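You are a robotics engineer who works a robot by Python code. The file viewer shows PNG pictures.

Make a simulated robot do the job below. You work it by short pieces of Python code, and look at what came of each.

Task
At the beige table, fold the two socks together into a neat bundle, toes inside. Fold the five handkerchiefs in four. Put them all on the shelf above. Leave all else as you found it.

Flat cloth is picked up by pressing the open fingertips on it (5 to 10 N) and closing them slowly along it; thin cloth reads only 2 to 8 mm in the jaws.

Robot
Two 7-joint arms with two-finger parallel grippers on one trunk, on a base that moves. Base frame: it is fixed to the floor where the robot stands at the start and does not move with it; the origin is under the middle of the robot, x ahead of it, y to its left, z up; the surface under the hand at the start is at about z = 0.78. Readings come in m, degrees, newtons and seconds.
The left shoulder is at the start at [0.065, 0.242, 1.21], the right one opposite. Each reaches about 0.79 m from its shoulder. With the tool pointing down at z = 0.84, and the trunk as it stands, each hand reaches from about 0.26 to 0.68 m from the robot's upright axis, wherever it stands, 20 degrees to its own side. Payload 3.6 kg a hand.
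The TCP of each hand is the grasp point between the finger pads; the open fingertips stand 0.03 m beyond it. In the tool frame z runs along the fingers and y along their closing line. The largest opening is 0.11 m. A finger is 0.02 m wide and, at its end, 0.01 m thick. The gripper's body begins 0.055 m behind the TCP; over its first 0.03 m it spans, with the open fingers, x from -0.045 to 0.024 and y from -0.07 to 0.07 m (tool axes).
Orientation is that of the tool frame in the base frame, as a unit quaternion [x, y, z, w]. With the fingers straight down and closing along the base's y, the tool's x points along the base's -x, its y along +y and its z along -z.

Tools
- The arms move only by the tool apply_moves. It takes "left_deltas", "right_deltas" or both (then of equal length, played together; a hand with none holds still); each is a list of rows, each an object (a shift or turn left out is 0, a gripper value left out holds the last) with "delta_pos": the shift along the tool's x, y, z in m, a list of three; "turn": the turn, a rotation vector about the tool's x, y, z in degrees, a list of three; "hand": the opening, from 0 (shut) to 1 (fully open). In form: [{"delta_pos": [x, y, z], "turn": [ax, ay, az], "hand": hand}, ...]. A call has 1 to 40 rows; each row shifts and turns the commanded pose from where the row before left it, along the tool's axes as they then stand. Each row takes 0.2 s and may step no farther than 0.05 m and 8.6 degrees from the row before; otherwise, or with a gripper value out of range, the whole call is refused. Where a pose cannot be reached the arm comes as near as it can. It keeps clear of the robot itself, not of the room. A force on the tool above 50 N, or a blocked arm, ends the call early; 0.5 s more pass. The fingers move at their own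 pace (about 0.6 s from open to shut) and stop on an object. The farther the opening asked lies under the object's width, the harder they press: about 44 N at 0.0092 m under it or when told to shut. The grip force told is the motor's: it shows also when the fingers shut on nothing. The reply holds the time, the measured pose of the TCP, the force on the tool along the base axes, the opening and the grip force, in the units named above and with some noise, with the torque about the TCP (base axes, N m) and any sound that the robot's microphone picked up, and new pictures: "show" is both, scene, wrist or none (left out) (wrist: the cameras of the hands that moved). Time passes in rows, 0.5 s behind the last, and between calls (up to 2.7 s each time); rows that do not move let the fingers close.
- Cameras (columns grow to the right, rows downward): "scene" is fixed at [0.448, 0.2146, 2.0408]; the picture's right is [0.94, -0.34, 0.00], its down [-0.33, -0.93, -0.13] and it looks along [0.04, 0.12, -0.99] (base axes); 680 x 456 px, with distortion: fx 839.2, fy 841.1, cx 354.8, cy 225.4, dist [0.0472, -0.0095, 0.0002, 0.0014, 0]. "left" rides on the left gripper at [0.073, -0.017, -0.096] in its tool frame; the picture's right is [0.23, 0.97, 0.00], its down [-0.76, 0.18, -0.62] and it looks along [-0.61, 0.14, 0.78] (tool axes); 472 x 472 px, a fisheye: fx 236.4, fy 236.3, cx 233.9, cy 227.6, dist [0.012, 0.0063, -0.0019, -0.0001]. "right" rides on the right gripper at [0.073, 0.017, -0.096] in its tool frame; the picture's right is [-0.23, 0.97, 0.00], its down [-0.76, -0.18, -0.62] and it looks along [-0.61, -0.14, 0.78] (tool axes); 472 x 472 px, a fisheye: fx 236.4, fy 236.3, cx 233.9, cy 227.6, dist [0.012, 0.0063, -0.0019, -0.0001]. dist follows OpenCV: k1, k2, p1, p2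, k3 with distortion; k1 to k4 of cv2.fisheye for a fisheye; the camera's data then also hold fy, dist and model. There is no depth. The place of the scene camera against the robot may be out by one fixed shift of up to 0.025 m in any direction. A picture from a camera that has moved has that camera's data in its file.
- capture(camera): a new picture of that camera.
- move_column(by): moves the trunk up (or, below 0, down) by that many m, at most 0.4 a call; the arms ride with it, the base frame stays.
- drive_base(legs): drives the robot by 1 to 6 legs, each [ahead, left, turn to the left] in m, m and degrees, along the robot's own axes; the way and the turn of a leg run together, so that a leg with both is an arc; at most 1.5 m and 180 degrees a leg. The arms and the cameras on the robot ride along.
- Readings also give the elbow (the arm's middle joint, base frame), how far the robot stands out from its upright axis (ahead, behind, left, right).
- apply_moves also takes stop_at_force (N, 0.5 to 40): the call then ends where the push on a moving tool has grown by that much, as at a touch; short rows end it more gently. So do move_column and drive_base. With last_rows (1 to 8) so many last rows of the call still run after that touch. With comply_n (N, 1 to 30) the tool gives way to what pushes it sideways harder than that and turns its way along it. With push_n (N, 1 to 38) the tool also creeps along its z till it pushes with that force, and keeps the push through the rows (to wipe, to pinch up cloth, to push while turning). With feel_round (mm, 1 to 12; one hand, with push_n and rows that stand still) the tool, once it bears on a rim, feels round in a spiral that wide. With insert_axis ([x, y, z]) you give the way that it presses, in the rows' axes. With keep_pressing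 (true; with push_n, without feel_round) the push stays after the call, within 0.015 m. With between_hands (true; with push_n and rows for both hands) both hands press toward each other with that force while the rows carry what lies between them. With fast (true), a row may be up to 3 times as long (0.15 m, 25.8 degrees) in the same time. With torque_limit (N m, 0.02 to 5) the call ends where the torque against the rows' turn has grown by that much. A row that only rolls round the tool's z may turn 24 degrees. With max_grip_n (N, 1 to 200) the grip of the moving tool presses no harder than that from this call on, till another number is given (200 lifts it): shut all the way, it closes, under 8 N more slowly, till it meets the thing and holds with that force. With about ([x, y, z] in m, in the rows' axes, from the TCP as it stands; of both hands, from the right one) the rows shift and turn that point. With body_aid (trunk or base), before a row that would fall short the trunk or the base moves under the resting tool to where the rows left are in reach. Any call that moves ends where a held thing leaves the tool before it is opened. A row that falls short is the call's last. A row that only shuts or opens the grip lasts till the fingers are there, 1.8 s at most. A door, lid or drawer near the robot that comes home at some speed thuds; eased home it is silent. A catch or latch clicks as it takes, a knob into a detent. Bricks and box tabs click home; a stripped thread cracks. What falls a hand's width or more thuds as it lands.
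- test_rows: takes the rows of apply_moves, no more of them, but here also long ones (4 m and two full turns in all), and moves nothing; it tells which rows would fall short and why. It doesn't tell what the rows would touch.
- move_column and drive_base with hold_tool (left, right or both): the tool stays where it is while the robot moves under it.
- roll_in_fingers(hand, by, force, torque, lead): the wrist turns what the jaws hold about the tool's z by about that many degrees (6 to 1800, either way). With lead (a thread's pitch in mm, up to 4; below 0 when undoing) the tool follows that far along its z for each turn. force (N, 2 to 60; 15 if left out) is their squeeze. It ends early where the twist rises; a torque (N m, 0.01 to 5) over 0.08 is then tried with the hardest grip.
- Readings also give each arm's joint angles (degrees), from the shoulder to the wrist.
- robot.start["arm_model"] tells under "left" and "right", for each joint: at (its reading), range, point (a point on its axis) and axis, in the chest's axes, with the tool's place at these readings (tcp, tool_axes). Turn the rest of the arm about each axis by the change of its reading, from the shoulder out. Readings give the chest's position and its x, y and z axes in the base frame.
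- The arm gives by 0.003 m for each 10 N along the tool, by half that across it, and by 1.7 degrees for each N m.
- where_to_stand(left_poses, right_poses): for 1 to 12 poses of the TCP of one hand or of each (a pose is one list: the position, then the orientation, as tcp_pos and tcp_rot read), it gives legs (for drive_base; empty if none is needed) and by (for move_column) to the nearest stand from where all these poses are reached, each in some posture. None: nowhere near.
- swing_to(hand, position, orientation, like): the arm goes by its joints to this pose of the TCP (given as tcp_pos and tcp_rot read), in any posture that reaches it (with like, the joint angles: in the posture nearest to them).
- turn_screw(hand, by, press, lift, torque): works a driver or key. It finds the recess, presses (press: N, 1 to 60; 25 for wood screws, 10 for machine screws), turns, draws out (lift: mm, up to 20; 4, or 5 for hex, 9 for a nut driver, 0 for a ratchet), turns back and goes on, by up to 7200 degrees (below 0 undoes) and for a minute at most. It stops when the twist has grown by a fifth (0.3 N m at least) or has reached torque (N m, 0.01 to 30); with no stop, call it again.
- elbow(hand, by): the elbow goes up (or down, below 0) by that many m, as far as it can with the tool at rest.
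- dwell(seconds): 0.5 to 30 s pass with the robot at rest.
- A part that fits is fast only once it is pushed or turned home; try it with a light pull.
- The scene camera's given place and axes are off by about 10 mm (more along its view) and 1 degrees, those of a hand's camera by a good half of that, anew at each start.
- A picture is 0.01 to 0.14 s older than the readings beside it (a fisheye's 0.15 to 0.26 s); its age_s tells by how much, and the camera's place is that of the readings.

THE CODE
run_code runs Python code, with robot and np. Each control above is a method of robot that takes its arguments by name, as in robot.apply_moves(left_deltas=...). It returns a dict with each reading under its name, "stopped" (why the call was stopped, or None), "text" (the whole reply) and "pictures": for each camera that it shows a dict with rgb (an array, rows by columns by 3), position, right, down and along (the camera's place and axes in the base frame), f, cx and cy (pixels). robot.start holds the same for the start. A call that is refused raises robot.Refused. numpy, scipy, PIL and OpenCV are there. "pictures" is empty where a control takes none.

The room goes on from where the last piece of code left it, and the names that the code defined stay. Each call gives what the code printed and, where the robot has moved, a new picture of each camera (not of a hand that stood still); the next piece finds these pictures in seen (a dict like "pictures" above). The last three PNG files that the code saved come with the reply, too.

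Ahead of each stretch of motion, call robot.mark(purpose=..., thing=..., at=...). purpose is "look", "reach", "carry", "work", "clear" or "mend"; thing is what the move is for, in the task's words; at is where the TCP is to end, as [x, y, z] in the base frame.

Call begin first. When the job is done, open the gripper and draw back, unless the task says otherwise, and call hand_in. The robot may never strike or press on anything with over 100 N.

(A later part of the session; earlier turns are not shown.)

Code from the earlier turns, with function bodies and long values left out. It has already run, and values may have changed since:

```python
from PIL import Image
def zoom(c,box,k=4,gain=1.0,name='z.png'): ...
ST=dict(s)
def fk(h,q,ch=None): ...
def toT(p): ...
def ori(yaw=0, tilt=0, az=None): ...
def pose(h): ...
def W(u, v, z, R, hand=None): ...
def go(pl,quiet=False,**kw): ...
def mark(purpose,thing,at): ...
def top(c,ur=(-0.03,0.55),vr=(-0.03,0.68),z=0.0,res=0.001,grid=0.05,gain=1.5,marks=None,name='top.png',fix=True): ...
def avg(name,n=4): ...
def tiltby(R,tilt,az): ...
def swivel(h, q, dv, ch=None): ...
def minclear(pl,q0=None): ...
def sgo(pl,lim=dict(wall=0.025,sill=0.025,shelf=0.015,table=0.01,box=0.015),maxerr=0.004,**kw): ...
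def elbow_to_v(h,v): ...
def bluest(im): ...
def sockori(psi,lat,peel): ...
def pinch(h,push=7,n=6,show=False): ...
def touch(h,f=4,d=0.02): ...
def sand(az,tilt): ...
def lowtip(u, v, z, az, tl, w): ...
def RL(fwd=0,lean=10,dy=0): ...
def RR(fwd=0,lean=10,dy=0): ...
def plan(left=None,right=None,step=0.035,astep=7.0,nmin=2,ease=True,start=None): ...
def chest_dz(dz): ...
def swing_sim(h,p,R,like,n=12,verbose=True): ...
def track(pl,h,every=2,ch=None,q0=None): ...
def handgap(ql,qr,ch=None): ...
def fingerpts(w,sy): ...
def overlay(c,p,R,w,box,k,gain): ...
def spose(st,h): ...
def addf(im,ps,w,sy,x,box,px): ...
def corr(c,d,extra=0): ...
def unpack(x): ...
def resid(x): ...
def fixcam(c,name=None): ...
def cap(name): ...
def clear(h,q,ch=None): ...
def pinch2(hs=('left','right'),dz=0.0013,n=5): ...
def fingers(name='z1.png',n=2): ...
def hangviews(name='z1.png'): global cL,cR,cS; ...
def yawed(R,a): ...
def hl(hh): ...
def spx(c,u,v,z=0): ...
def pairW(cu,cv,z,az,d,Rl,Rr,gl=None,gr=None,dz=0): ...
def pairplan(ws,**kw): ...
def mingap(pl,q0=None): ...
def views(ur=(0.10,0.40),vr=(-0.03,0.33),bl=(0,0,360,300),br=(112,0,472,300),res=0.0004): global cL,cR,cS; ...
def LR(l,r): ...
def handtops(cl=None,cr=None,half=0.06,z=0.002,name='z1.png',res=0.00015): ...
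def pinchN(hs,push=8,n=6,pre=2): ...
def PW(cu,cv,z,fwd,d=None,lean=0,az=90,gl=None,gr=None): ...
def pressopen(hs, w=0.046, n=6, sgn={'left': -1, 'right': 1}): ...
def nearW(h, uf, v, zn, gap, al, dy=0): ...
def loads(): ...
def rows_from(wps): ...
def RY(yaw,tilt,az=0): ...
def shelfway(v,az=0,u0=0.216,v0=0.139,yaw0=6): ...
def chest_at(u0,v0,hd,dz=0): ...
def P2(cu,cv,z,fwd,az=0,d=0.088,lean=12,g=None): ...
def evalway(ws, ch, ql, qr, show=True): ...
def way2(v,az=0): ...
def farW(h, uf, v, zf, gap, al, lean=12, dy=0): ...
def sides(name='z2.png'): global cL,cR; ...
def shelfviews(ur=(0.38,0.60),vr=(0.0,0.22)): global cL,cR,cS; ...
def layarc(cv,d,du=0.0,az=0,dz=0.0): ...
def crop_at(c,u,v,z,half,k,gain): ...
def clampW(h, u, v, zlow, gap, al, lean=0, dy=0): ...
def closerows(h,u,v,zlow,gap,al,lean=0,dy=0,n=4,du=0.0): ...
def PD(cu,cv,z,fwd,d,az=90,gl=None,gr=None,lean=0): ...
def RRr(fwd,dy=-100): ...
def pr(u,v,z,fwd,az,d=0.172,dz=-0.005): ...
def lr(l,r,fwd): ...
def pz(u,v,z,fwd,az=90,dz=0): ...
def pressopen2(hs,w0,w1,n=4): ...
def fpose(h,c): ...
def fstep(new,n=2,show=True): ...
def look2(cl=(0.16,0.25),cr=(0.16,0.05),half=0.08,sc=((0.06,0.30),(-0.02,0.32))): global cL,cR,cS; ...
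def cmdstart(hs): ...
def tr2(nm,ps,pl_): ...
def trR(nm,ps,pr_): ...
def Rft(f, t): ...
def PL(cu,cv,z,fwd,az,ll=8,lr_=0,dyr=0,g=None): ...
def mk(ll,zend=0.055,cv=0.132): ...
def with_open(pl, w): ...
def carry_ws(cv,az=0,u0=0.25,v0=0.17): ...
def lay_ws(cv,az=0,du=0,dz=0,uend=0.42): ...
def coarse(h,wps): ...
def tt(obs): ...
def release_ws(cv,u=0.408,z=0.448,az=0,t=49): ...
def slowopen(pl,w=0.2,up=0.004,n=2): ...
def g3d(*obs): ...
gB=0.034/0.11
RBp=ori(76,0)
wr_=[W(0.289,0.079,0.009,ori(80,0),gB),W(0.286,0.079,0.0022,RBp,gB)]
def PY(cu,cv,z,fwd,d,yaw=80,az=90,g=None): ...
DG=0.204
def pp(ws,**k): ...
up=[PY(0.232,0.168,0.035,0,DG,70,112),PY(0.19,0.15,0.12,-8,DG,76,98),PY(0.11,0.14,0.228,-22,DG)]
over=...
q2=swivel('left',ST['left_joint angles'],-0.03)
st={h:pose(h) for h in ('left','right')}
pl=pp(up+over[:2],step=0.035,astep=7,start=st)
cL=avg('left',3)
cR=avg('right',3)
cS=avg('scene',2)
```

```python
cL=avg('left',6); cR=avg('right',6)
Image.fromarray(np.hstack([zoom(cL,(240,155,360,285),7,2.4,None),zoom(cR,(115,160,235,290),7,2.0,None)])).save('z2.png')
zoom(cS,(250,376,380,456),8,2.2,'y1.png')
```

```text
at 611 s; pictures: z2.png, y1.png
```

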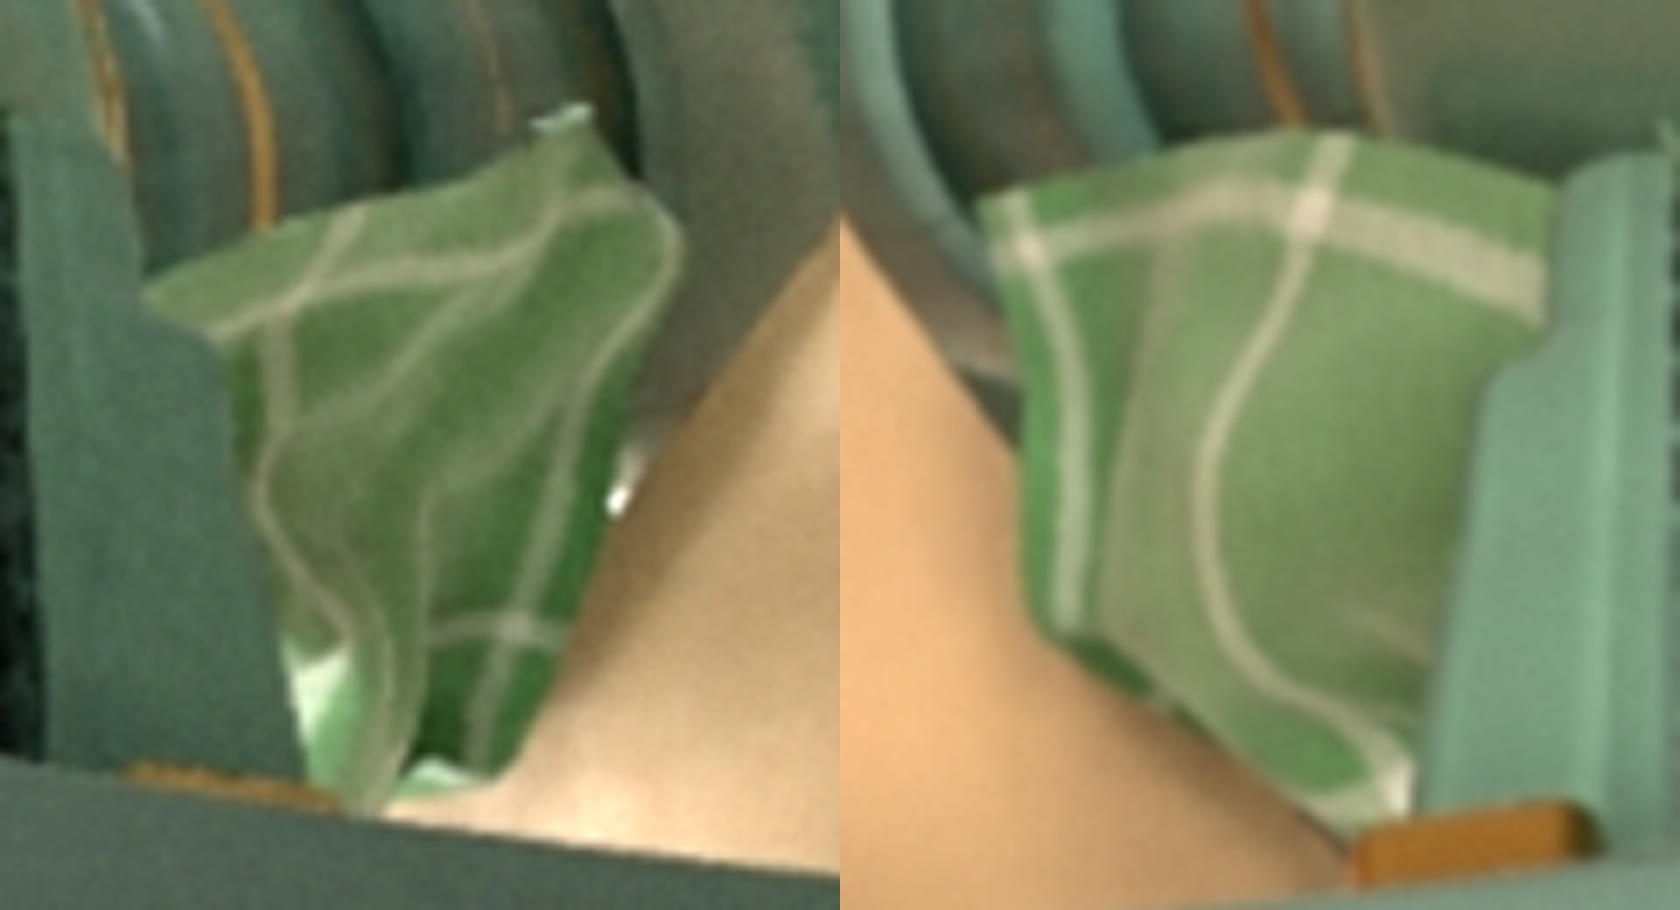

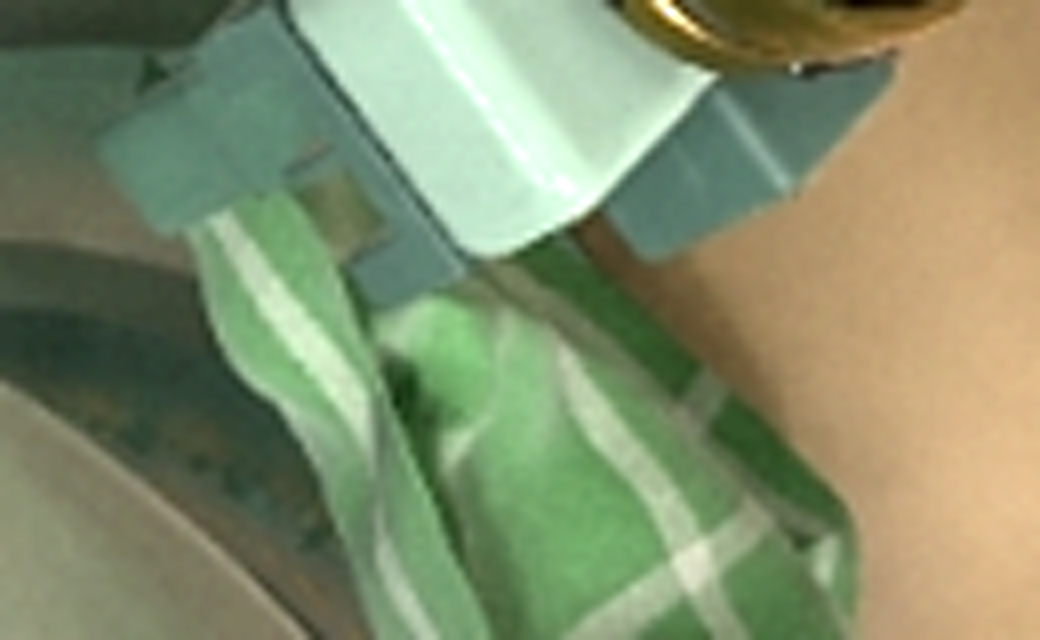

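```python
pl=pp(over[2:],step=0.03,astep=7)
mark('work','green handkerchief',over[-1][1][0])
r=sgo(pl,lim=dict(wall=0.025,sill=0.025,shelf=0.015,table=0.01,box=0.015))
views(ur=(0.06,0.38),vr=(-0.02,0.32))
```

```text
| left joints allow a turn about the tool's z of: [180.0, -160.0]
  | right joints allow a turn about the tool's z of: [150.0, -190.0]
  | stops so far: 1
left tip [0.3054 0.2421 0.0569] w 0.0018 F [0.0, -0.3, 0.1] elbowT [0.109 0.465 1.048] q [64, 28, -67, 91, 95, -114, 12]
right tip [0.3048 0.037  0.0561] w 0.0018 F [0.0, -0.3, 0.5] elbowT [ 0.133 -0.203  1.053] q [68, 17, -73, 83, 95, -113, 18]
at 614 s; pictures: scene, right, left, z1.png, top.png
```

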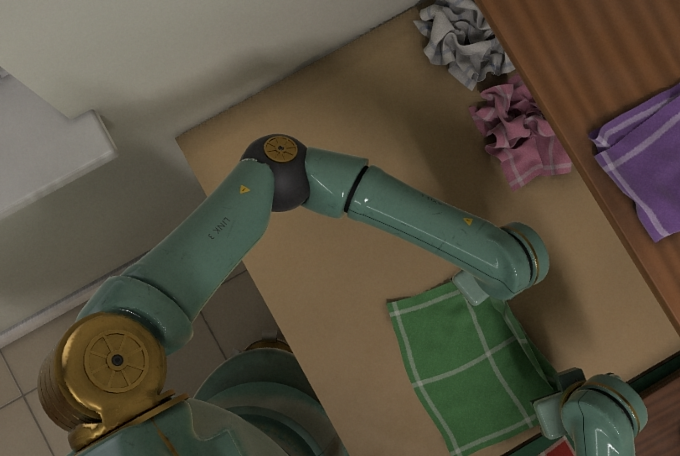

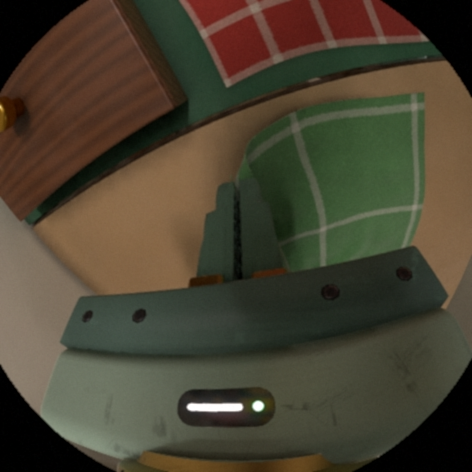

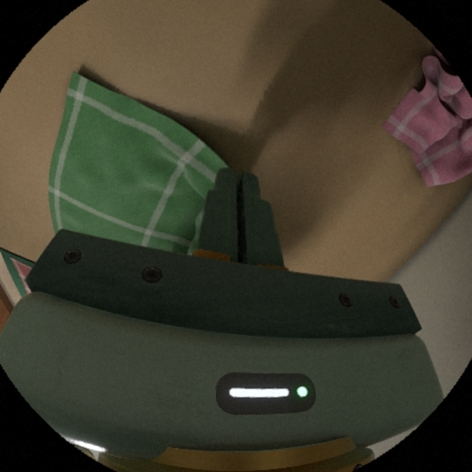

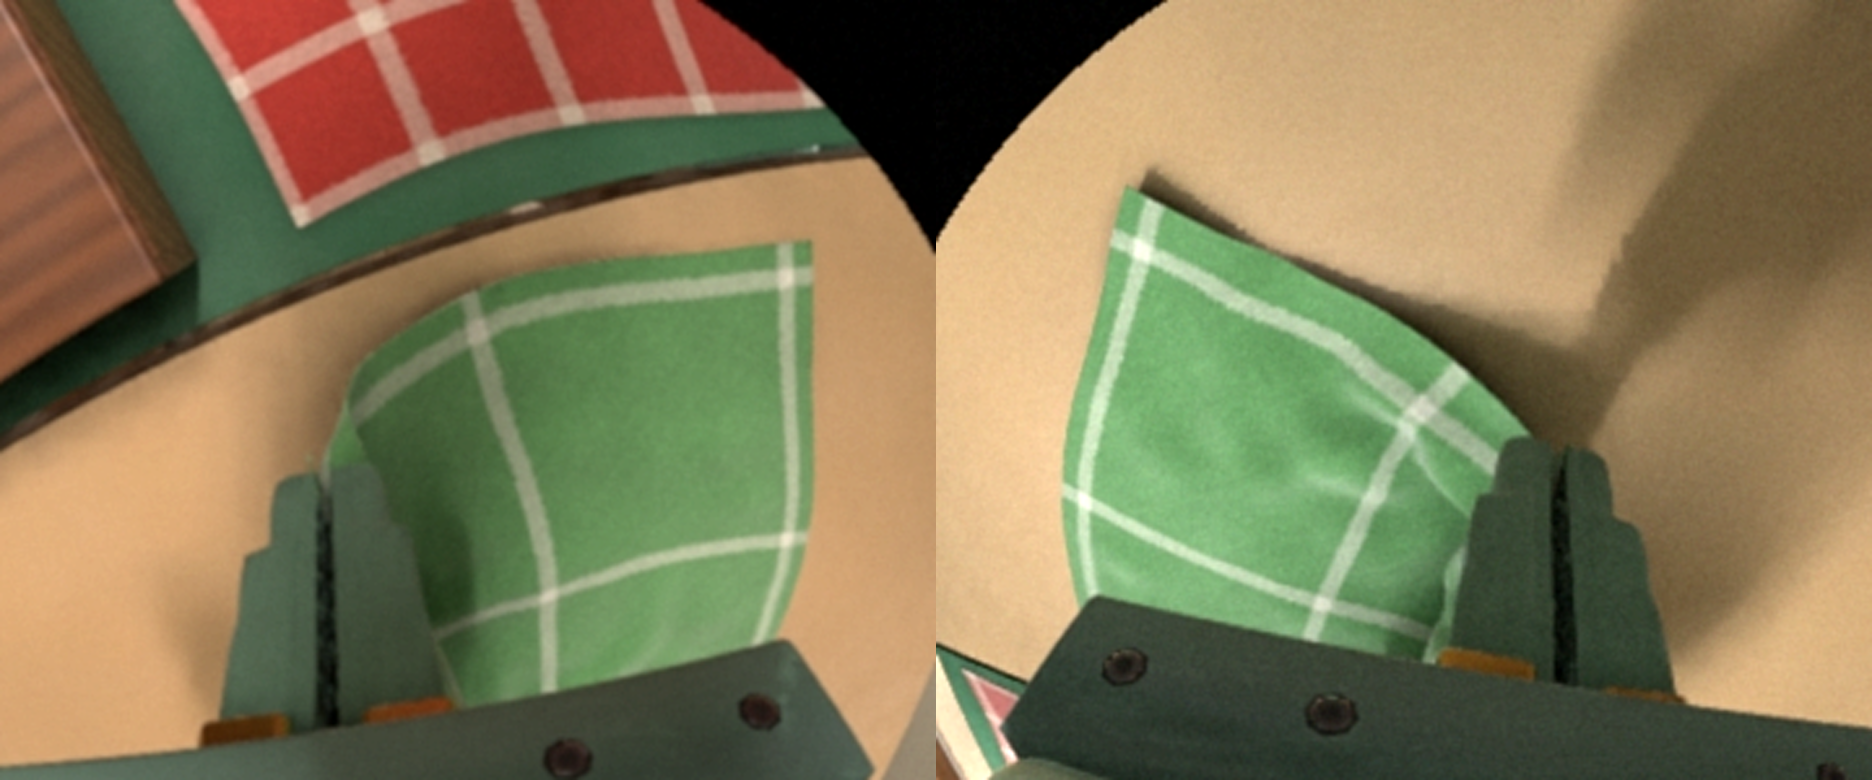

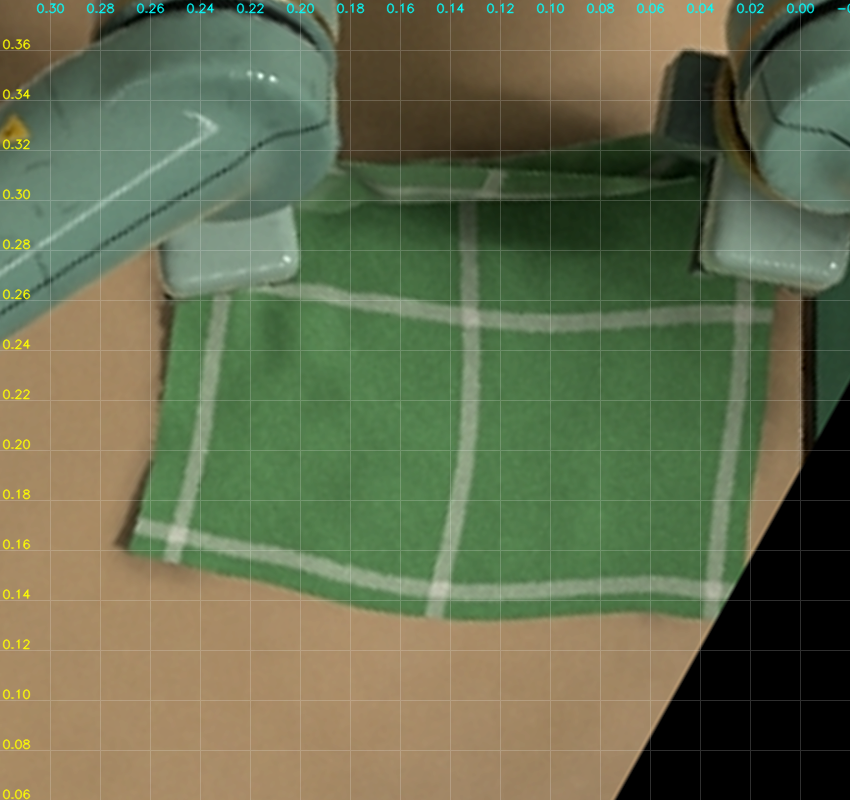

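```python
def WW(l,r,z,fwd,yl,yr,g=None): return W(l[0],l[1],z,tiltby(ori(yl,0),fwd,0),g),W(r[0],r[1],z,tiltby(ori(yr,0),fwd,0),g)
fb=[WW((0.28,0.241),(0.268,0.037),0.062,-4,-78,78),WW((0.24,0.24),(0.212,0.037),0.052,-8,-72,68),WW((0.203,0.24),(0.162,0.038),0.032,-6,-66,56),WW((0.192,0.24),(0.148,0.038),0.010,0,-62,48)]
pl=pp(fb,step=0.02,astep=6)
print(len(pl['left']['rows']),minclear(pl))
mark('work','green handkerchief',fb[-1][1][0])
r=sgo(pl)
look2(cl=(0.19,0.24),cr=(0.17,0.05),half=0.08,sc=((0.08,0.32),(-0.02,0.32)))
```

```text
11 ({'wall': (0.079, 'upper', 'left'), 'sill': (0.062, 'upper', 'left'), 'shelf': (0.088, 'fore', 'left'), 'box': (0.047, 'finger', 'right'), 'table': (0.092, 'body', 'left')}, np.float64(0.0001285561910373375))
  | left joints allow a turn about the tool's z of: [210.0, -120.0]
  | right joints allow a turn about the tool's z of: [90.0, -240.0]
  | stops so far: 1
left tip [0.191  0.2391 0.0102] w 0.0018 F [-0.2, -0.7, 0.9] elbowT [0.067 0.501 1.022] q [55, 35, -74, 110, 90, -111, 44]
right tip [0.1475 0.0386 0.0101] w 0.0018 F [0.1, -0.1, 0.4] elbowT [ 0.097 -0.248  1.021] q [60, 26, -85, 112, 90, -111, 73]
at 617 s; pictures: scene, right, left, z1.png, top.png
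```

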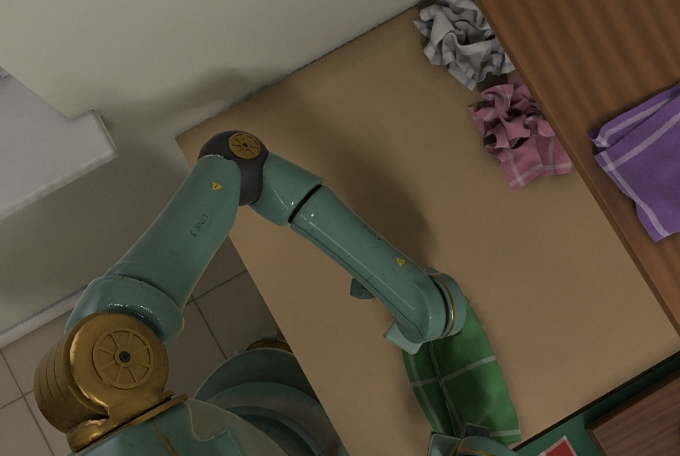

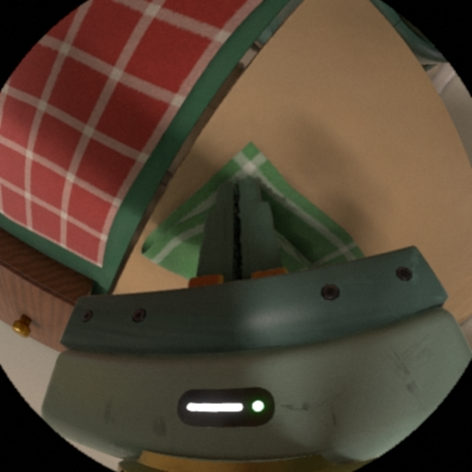

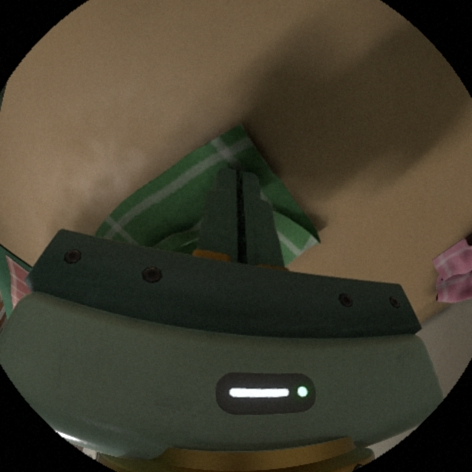

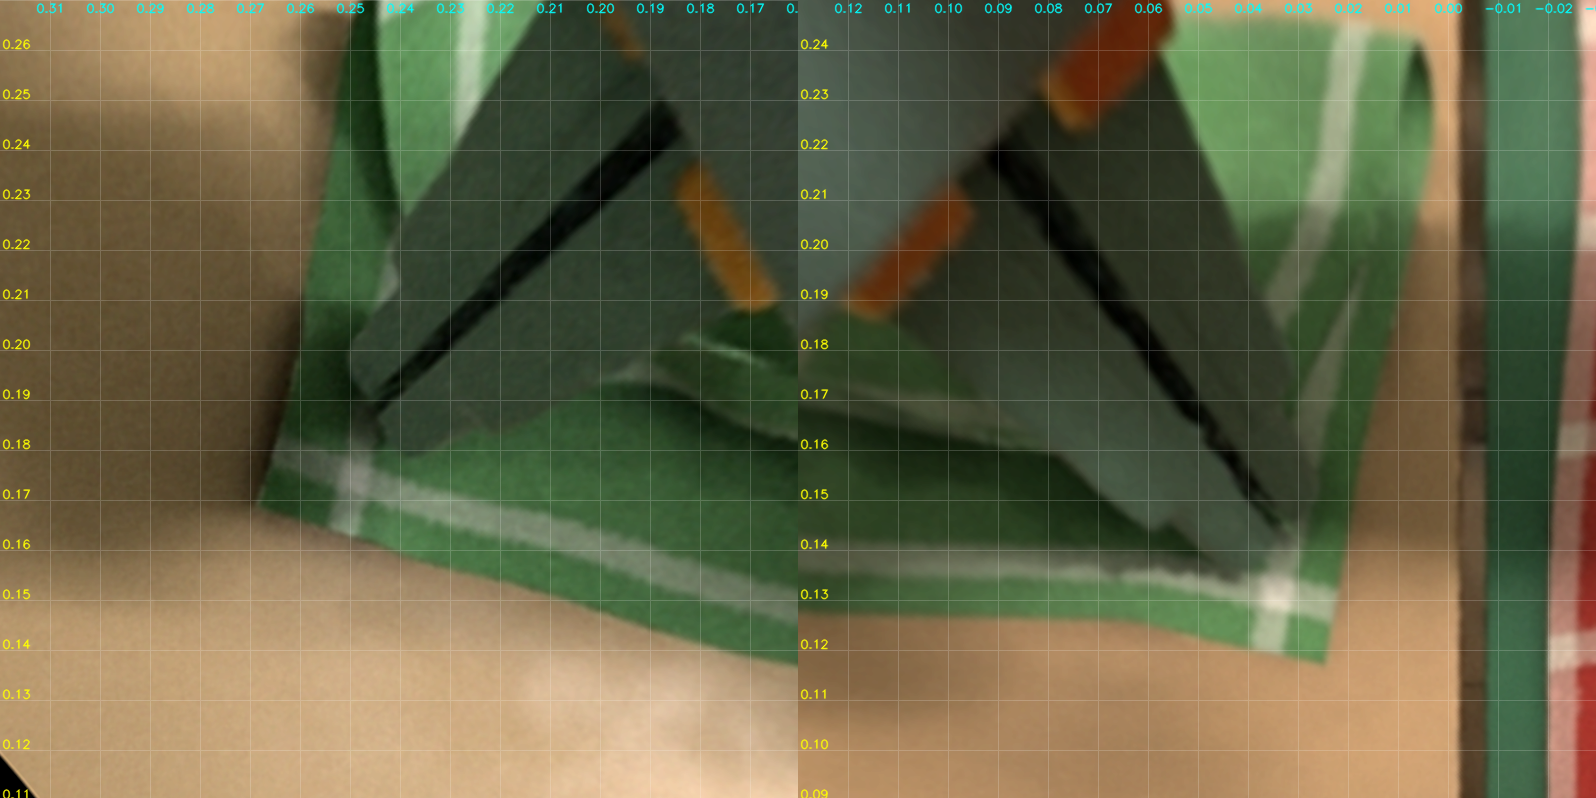

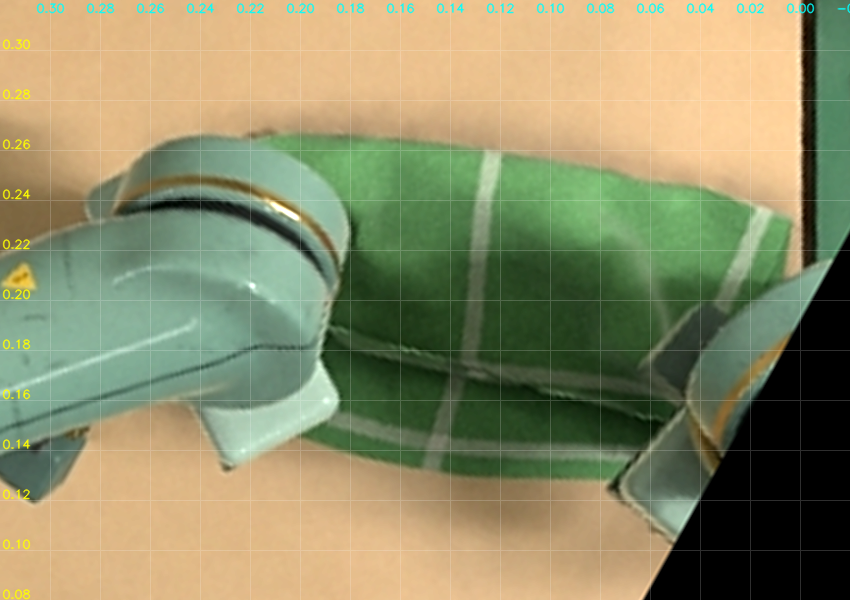

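```python
Image.fromarray(np.hstack([zoom(cL,(85,115,335,275),3.7,2.6,None),zoom(cR,(130,130,380,290),3.7,2.2,None)])).save('z2.png')
zoom(cS,(380,310,540,456),7,2.6,'y1.png')
```

```text
at 617 s; pictures: z2.png, y1.png
```

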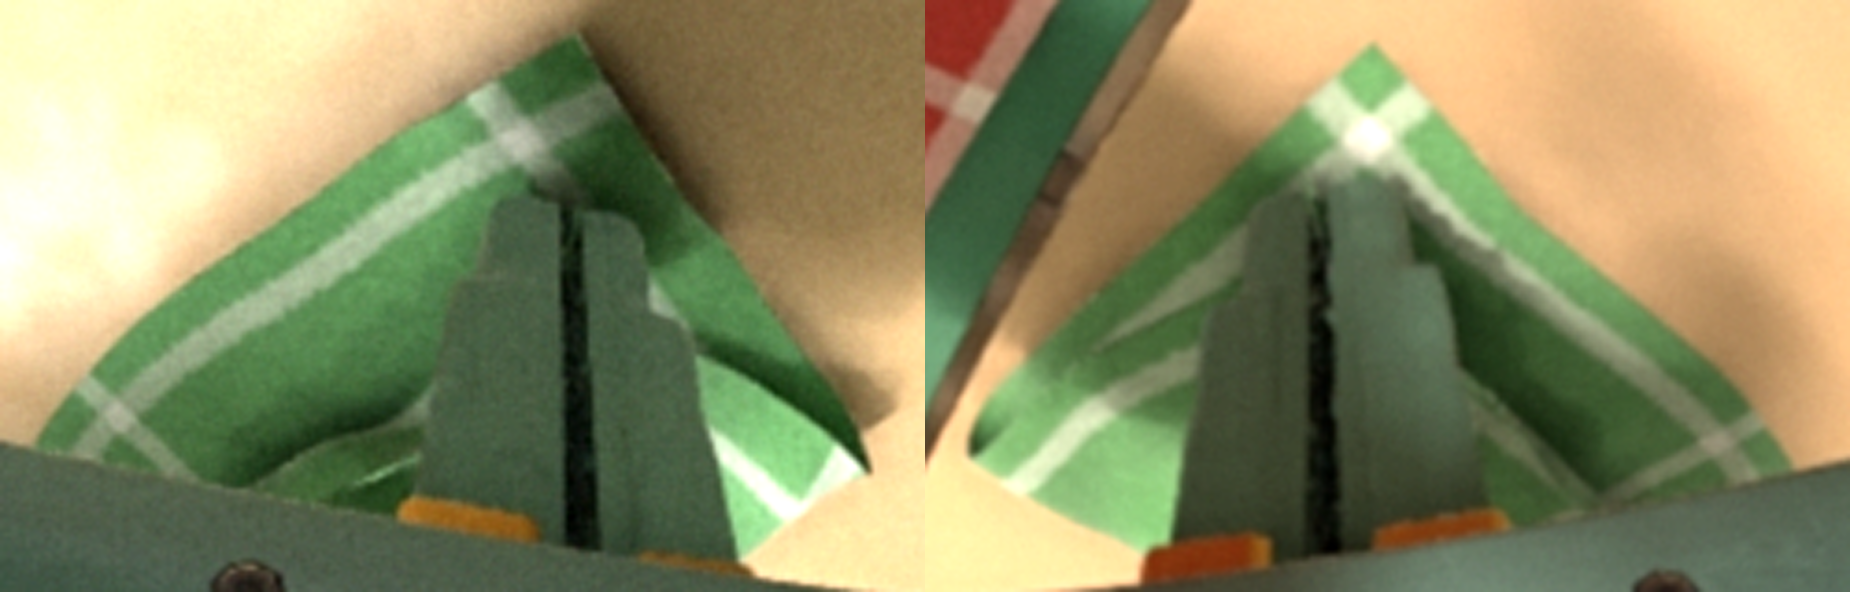

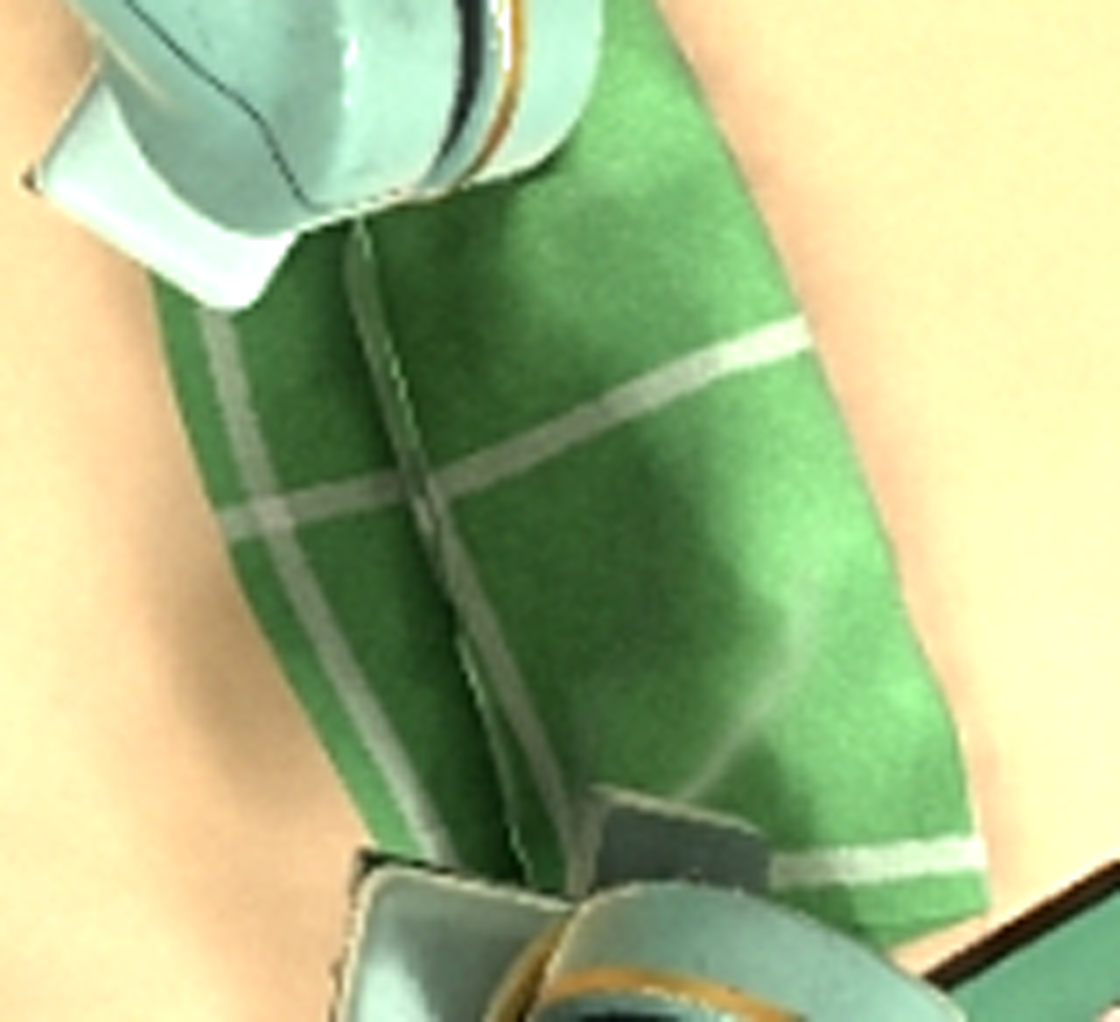

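```python
fb=[WW((0.185,0.238),(0.135,0.038),0.012,-4,-60,44),WW((0.181,0.238),(0.131,0.038),0.006,-4,-58,40)]
pl=pp(fb,step=0.008,astep=6)
mark('work','green handkerchief',fb[-1][1][0])
r=sgo(pl,quiet=True)
rel=[WW((0.181,0.238),(0.131,0.038),0.018,-4,-58,42),WW((0.185,0.236),(0.14,0.042),0.05,-2,-70,62)]
st={h:(pose(h)[0]+np.array([0,0,0.002]),pose(h)[1]) for h in ('left','right')}
pl=slowopen(pp(rel,step=0.02,astep=7,start=st),w=0.3,up=0.002,n=3)
mark('clear','green handkerchief',rel[-1][1][0])
r=go(pl)
look2(cl=(0.19,0.24),cr=(0.17,0.05),half=0.08,sc=((0.08,0.32),(-0.02,0.32)))
```

```text
| left joints allow a turn about the tool's z of: [220.0, -130.0]
  | right joints allow a turn about the tool's z of: [110.0, -240.0]
  | stops so far: 1
left tip [0.1854 0.2363 0.048 ] w 0.0328 F [0.3, 0.1, -0.1] elbowT [0.082 0.504 1.043] q [60, 36, -75, 114, 100, -116, 41]
right tip [0.1396 0.0411 0.0499] w 0.0328 F [0.3, -0.2, 0.5] elbowT [ 0.114 -0.247  1.045] q [65, 25, -85, 116, 100, -115, 65]
at 620 s; pictures: scene, right, left, z1.png, top.png
```

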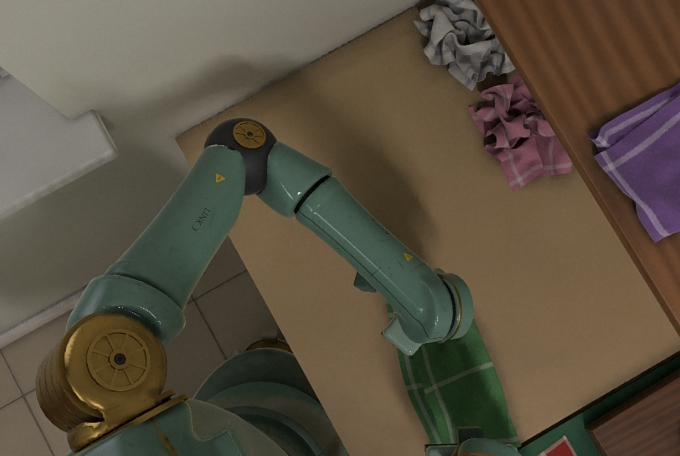

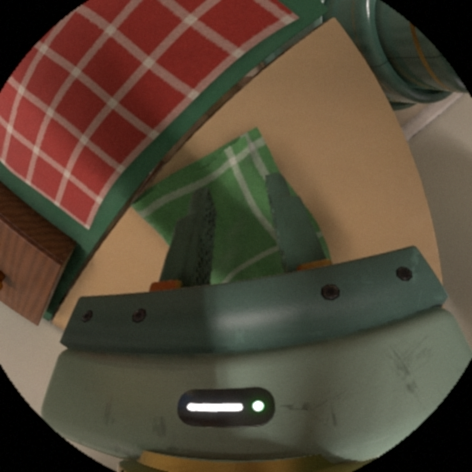

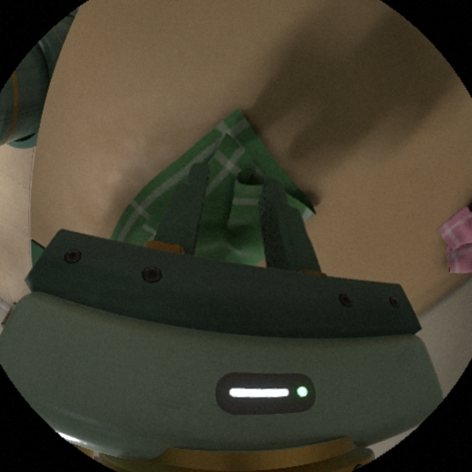

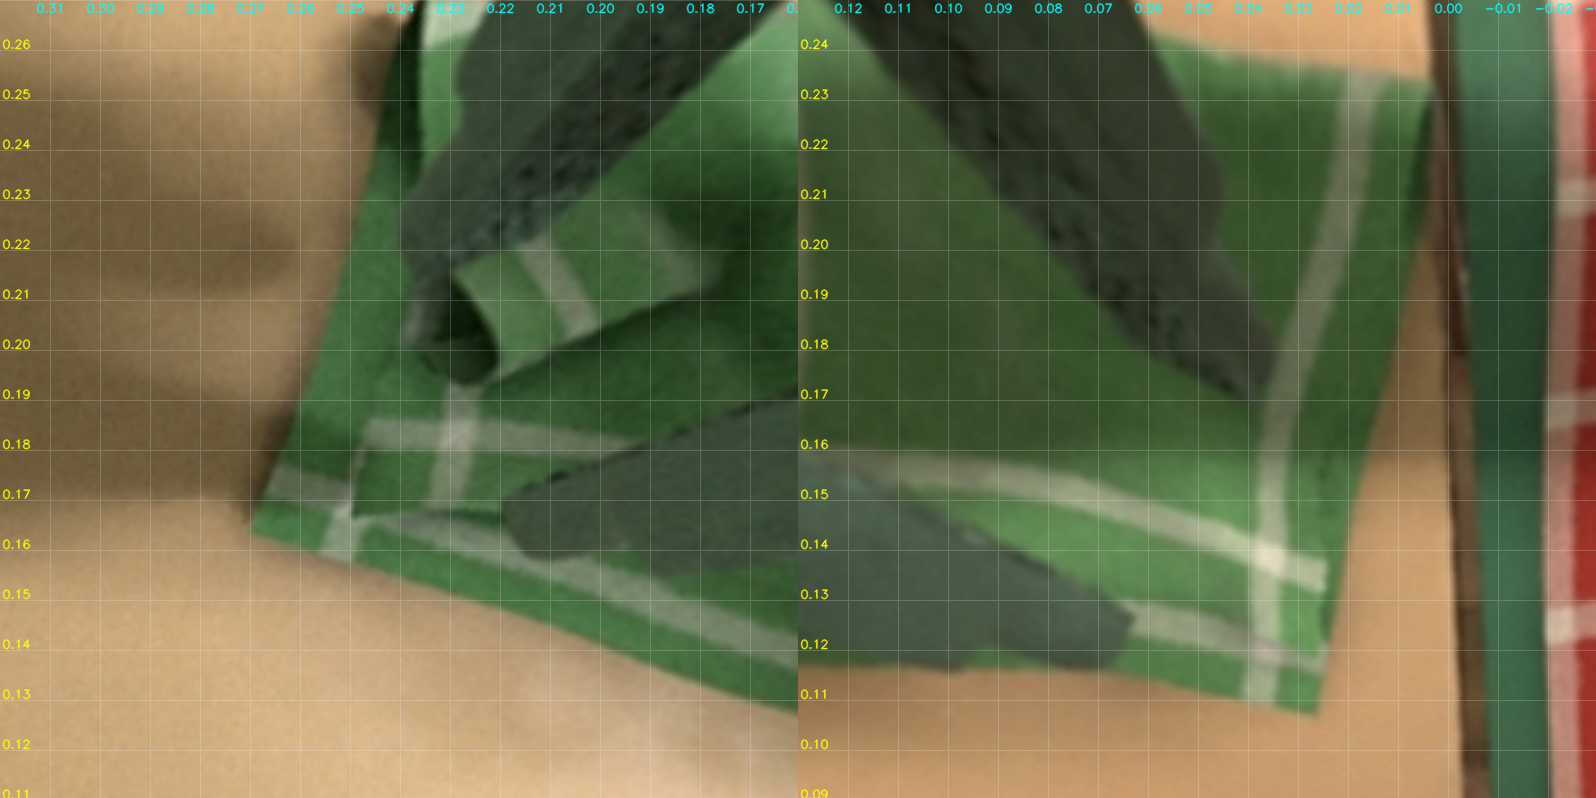

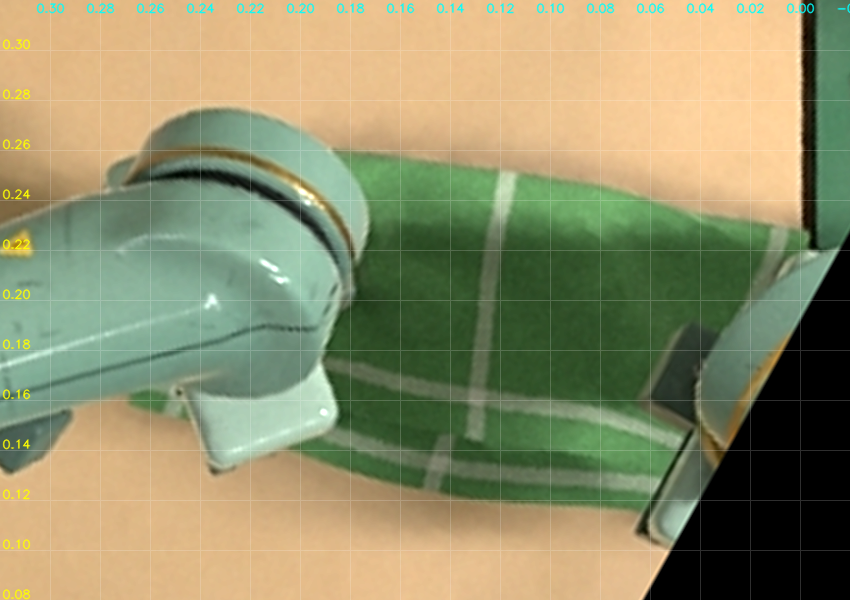

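```python
RP=ori(-76,0)
wl=[W(0.204,0.226,0.032,ori(-75,0)),W(0.209,0.225,0.0042,RP)]
pl=plan(wl,None,step=0.015,astep=6)
pl['left']['rows']+=[{'hand':float(0.3*(1-(i+1)/4))} for i in range(4)]; pl['left']['g'][-1]=0
mark('mend','green handkerchief',wl[-1][0])
r=go(pl)
look2(cl=(0.19,0.24),cr=(0.17,0.05),half=0.08,sc=((0.08,0.32),(-0.02,0.32)))
```

```text
| left joints allow a turn about the tool's z of: [200.0, -140.0]
  | stops so far: 1
left tip [0.2089 0.2249 0.0053] w 0.0021 F [-0.1, -0.1, -0.2] elbowT [0.075 0.481 1.016] q [55, 31, -73, 105, 90, -112, 28]
right tip [0.1398 0.0413 0.0494] w 0.0328 F [0.0, 0.0, 0.4] elbowT [ 0.114 -0.247  1.045] q [65, 25, -85, 116, 100, -115, 65]
at 623 s; pictures: scene, left, z1.png, top.png
```

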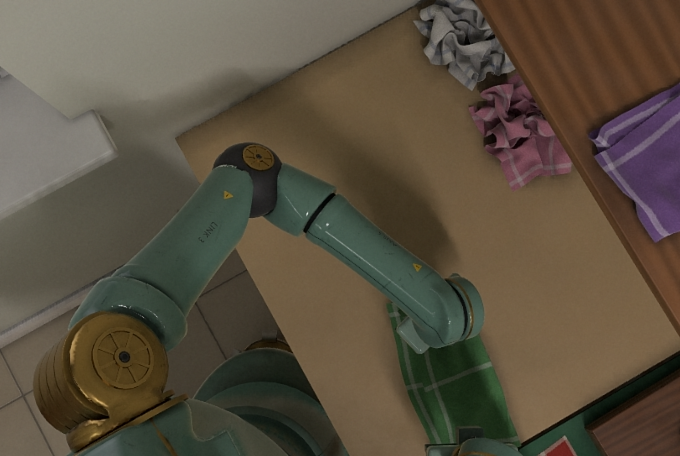

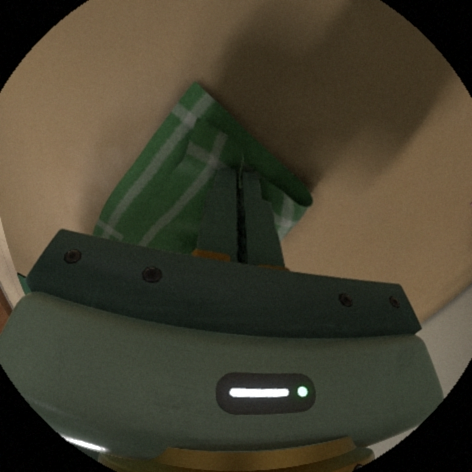

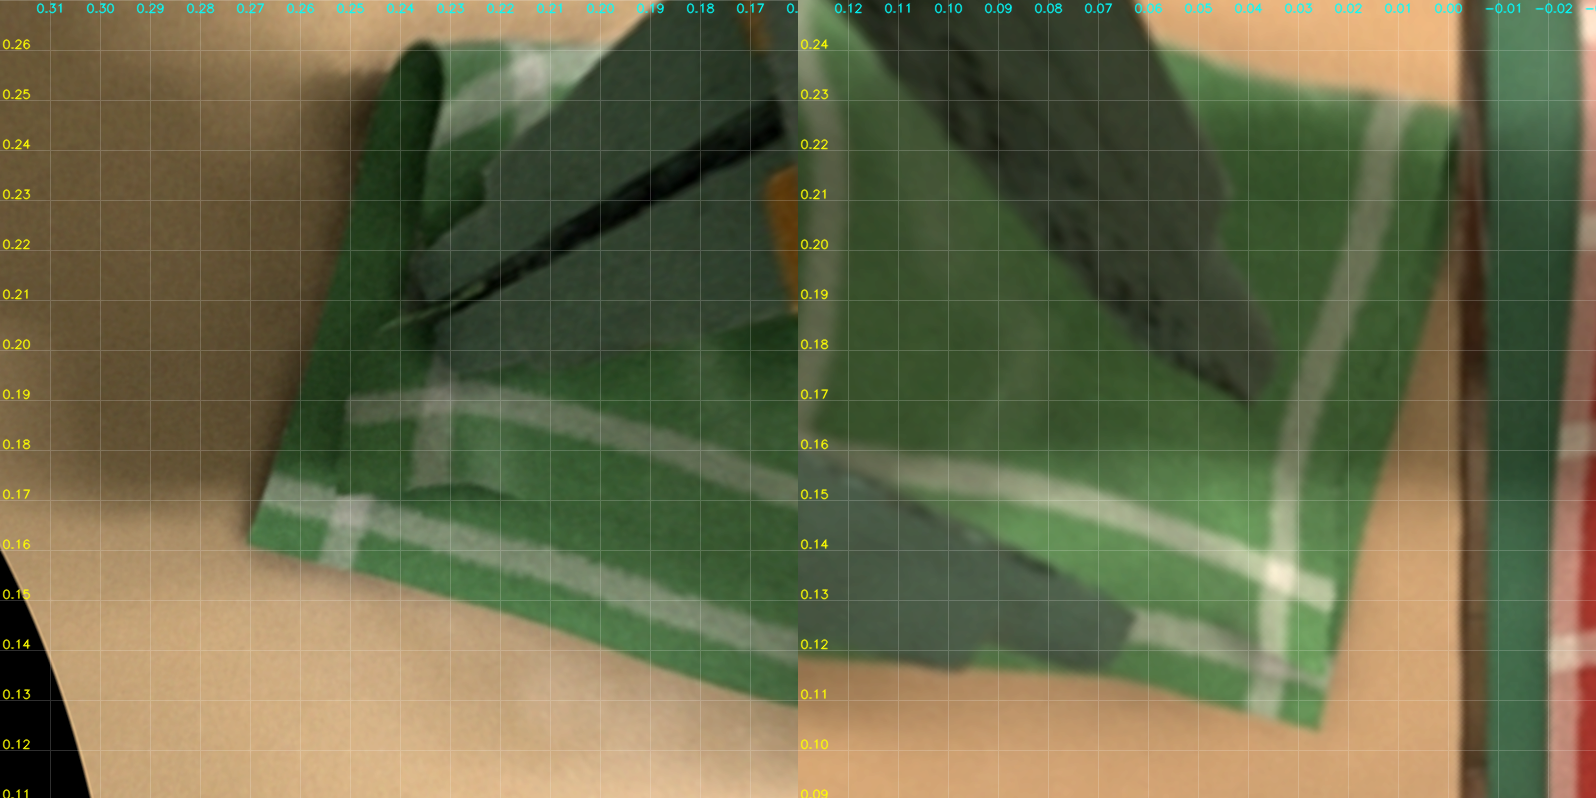

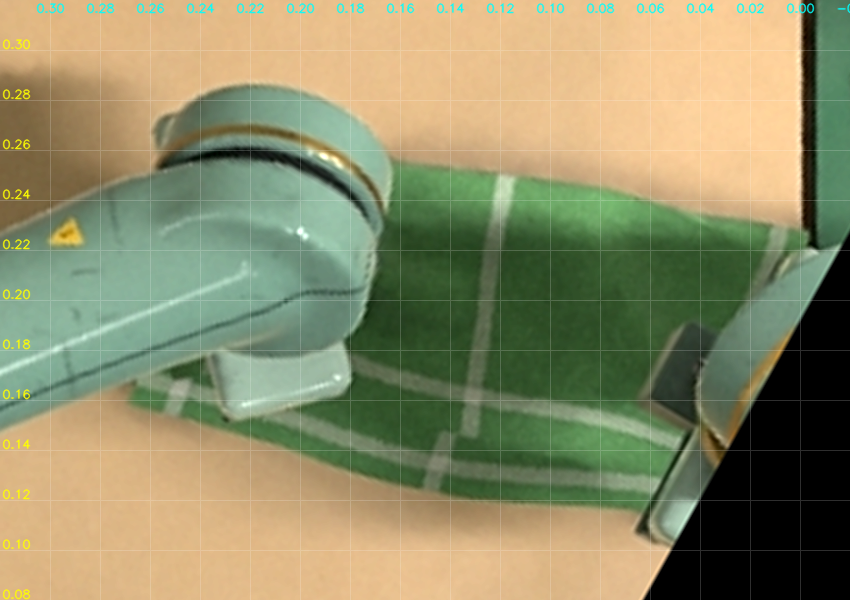

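```python
wl=[W(0.209,0.231,0.016,RP),W(0.211,0.245,0.014,RP),W(0.212,0.243,0.0035,RP)]
pl=plan(wl,None,step=0.008,astep=6)
mark('mend','green handkerchief',wl[-1][0])
r=go(pl)
look2(cl=(0.20,0.24),cr=(0.17,0.05),half=0.08,sc=((0.08,0.32),(-0.02,0.32)))
```

```text
| left joints allow a turn about the tool's z of: [190.0, -140.0]
  | stops so far: 1
left tip [0.2124 0.2428 0.0042] w 0.0021 F [0.1, 0.7, 4.0] elbowT [0.069 0.495 1.019] q [54, 34, -72, 105, 90, -110, 25]
right tip [0.1396 0.0413 0.0495] w 0.0328 F [0.2, 0.1, 0.3] elbowT [ 0.114 -0.247  1.045] q [65, 25, -85, 116, 100, -115, 65]
at 625 s; pictures: scene, left, z1.png, top.png
```

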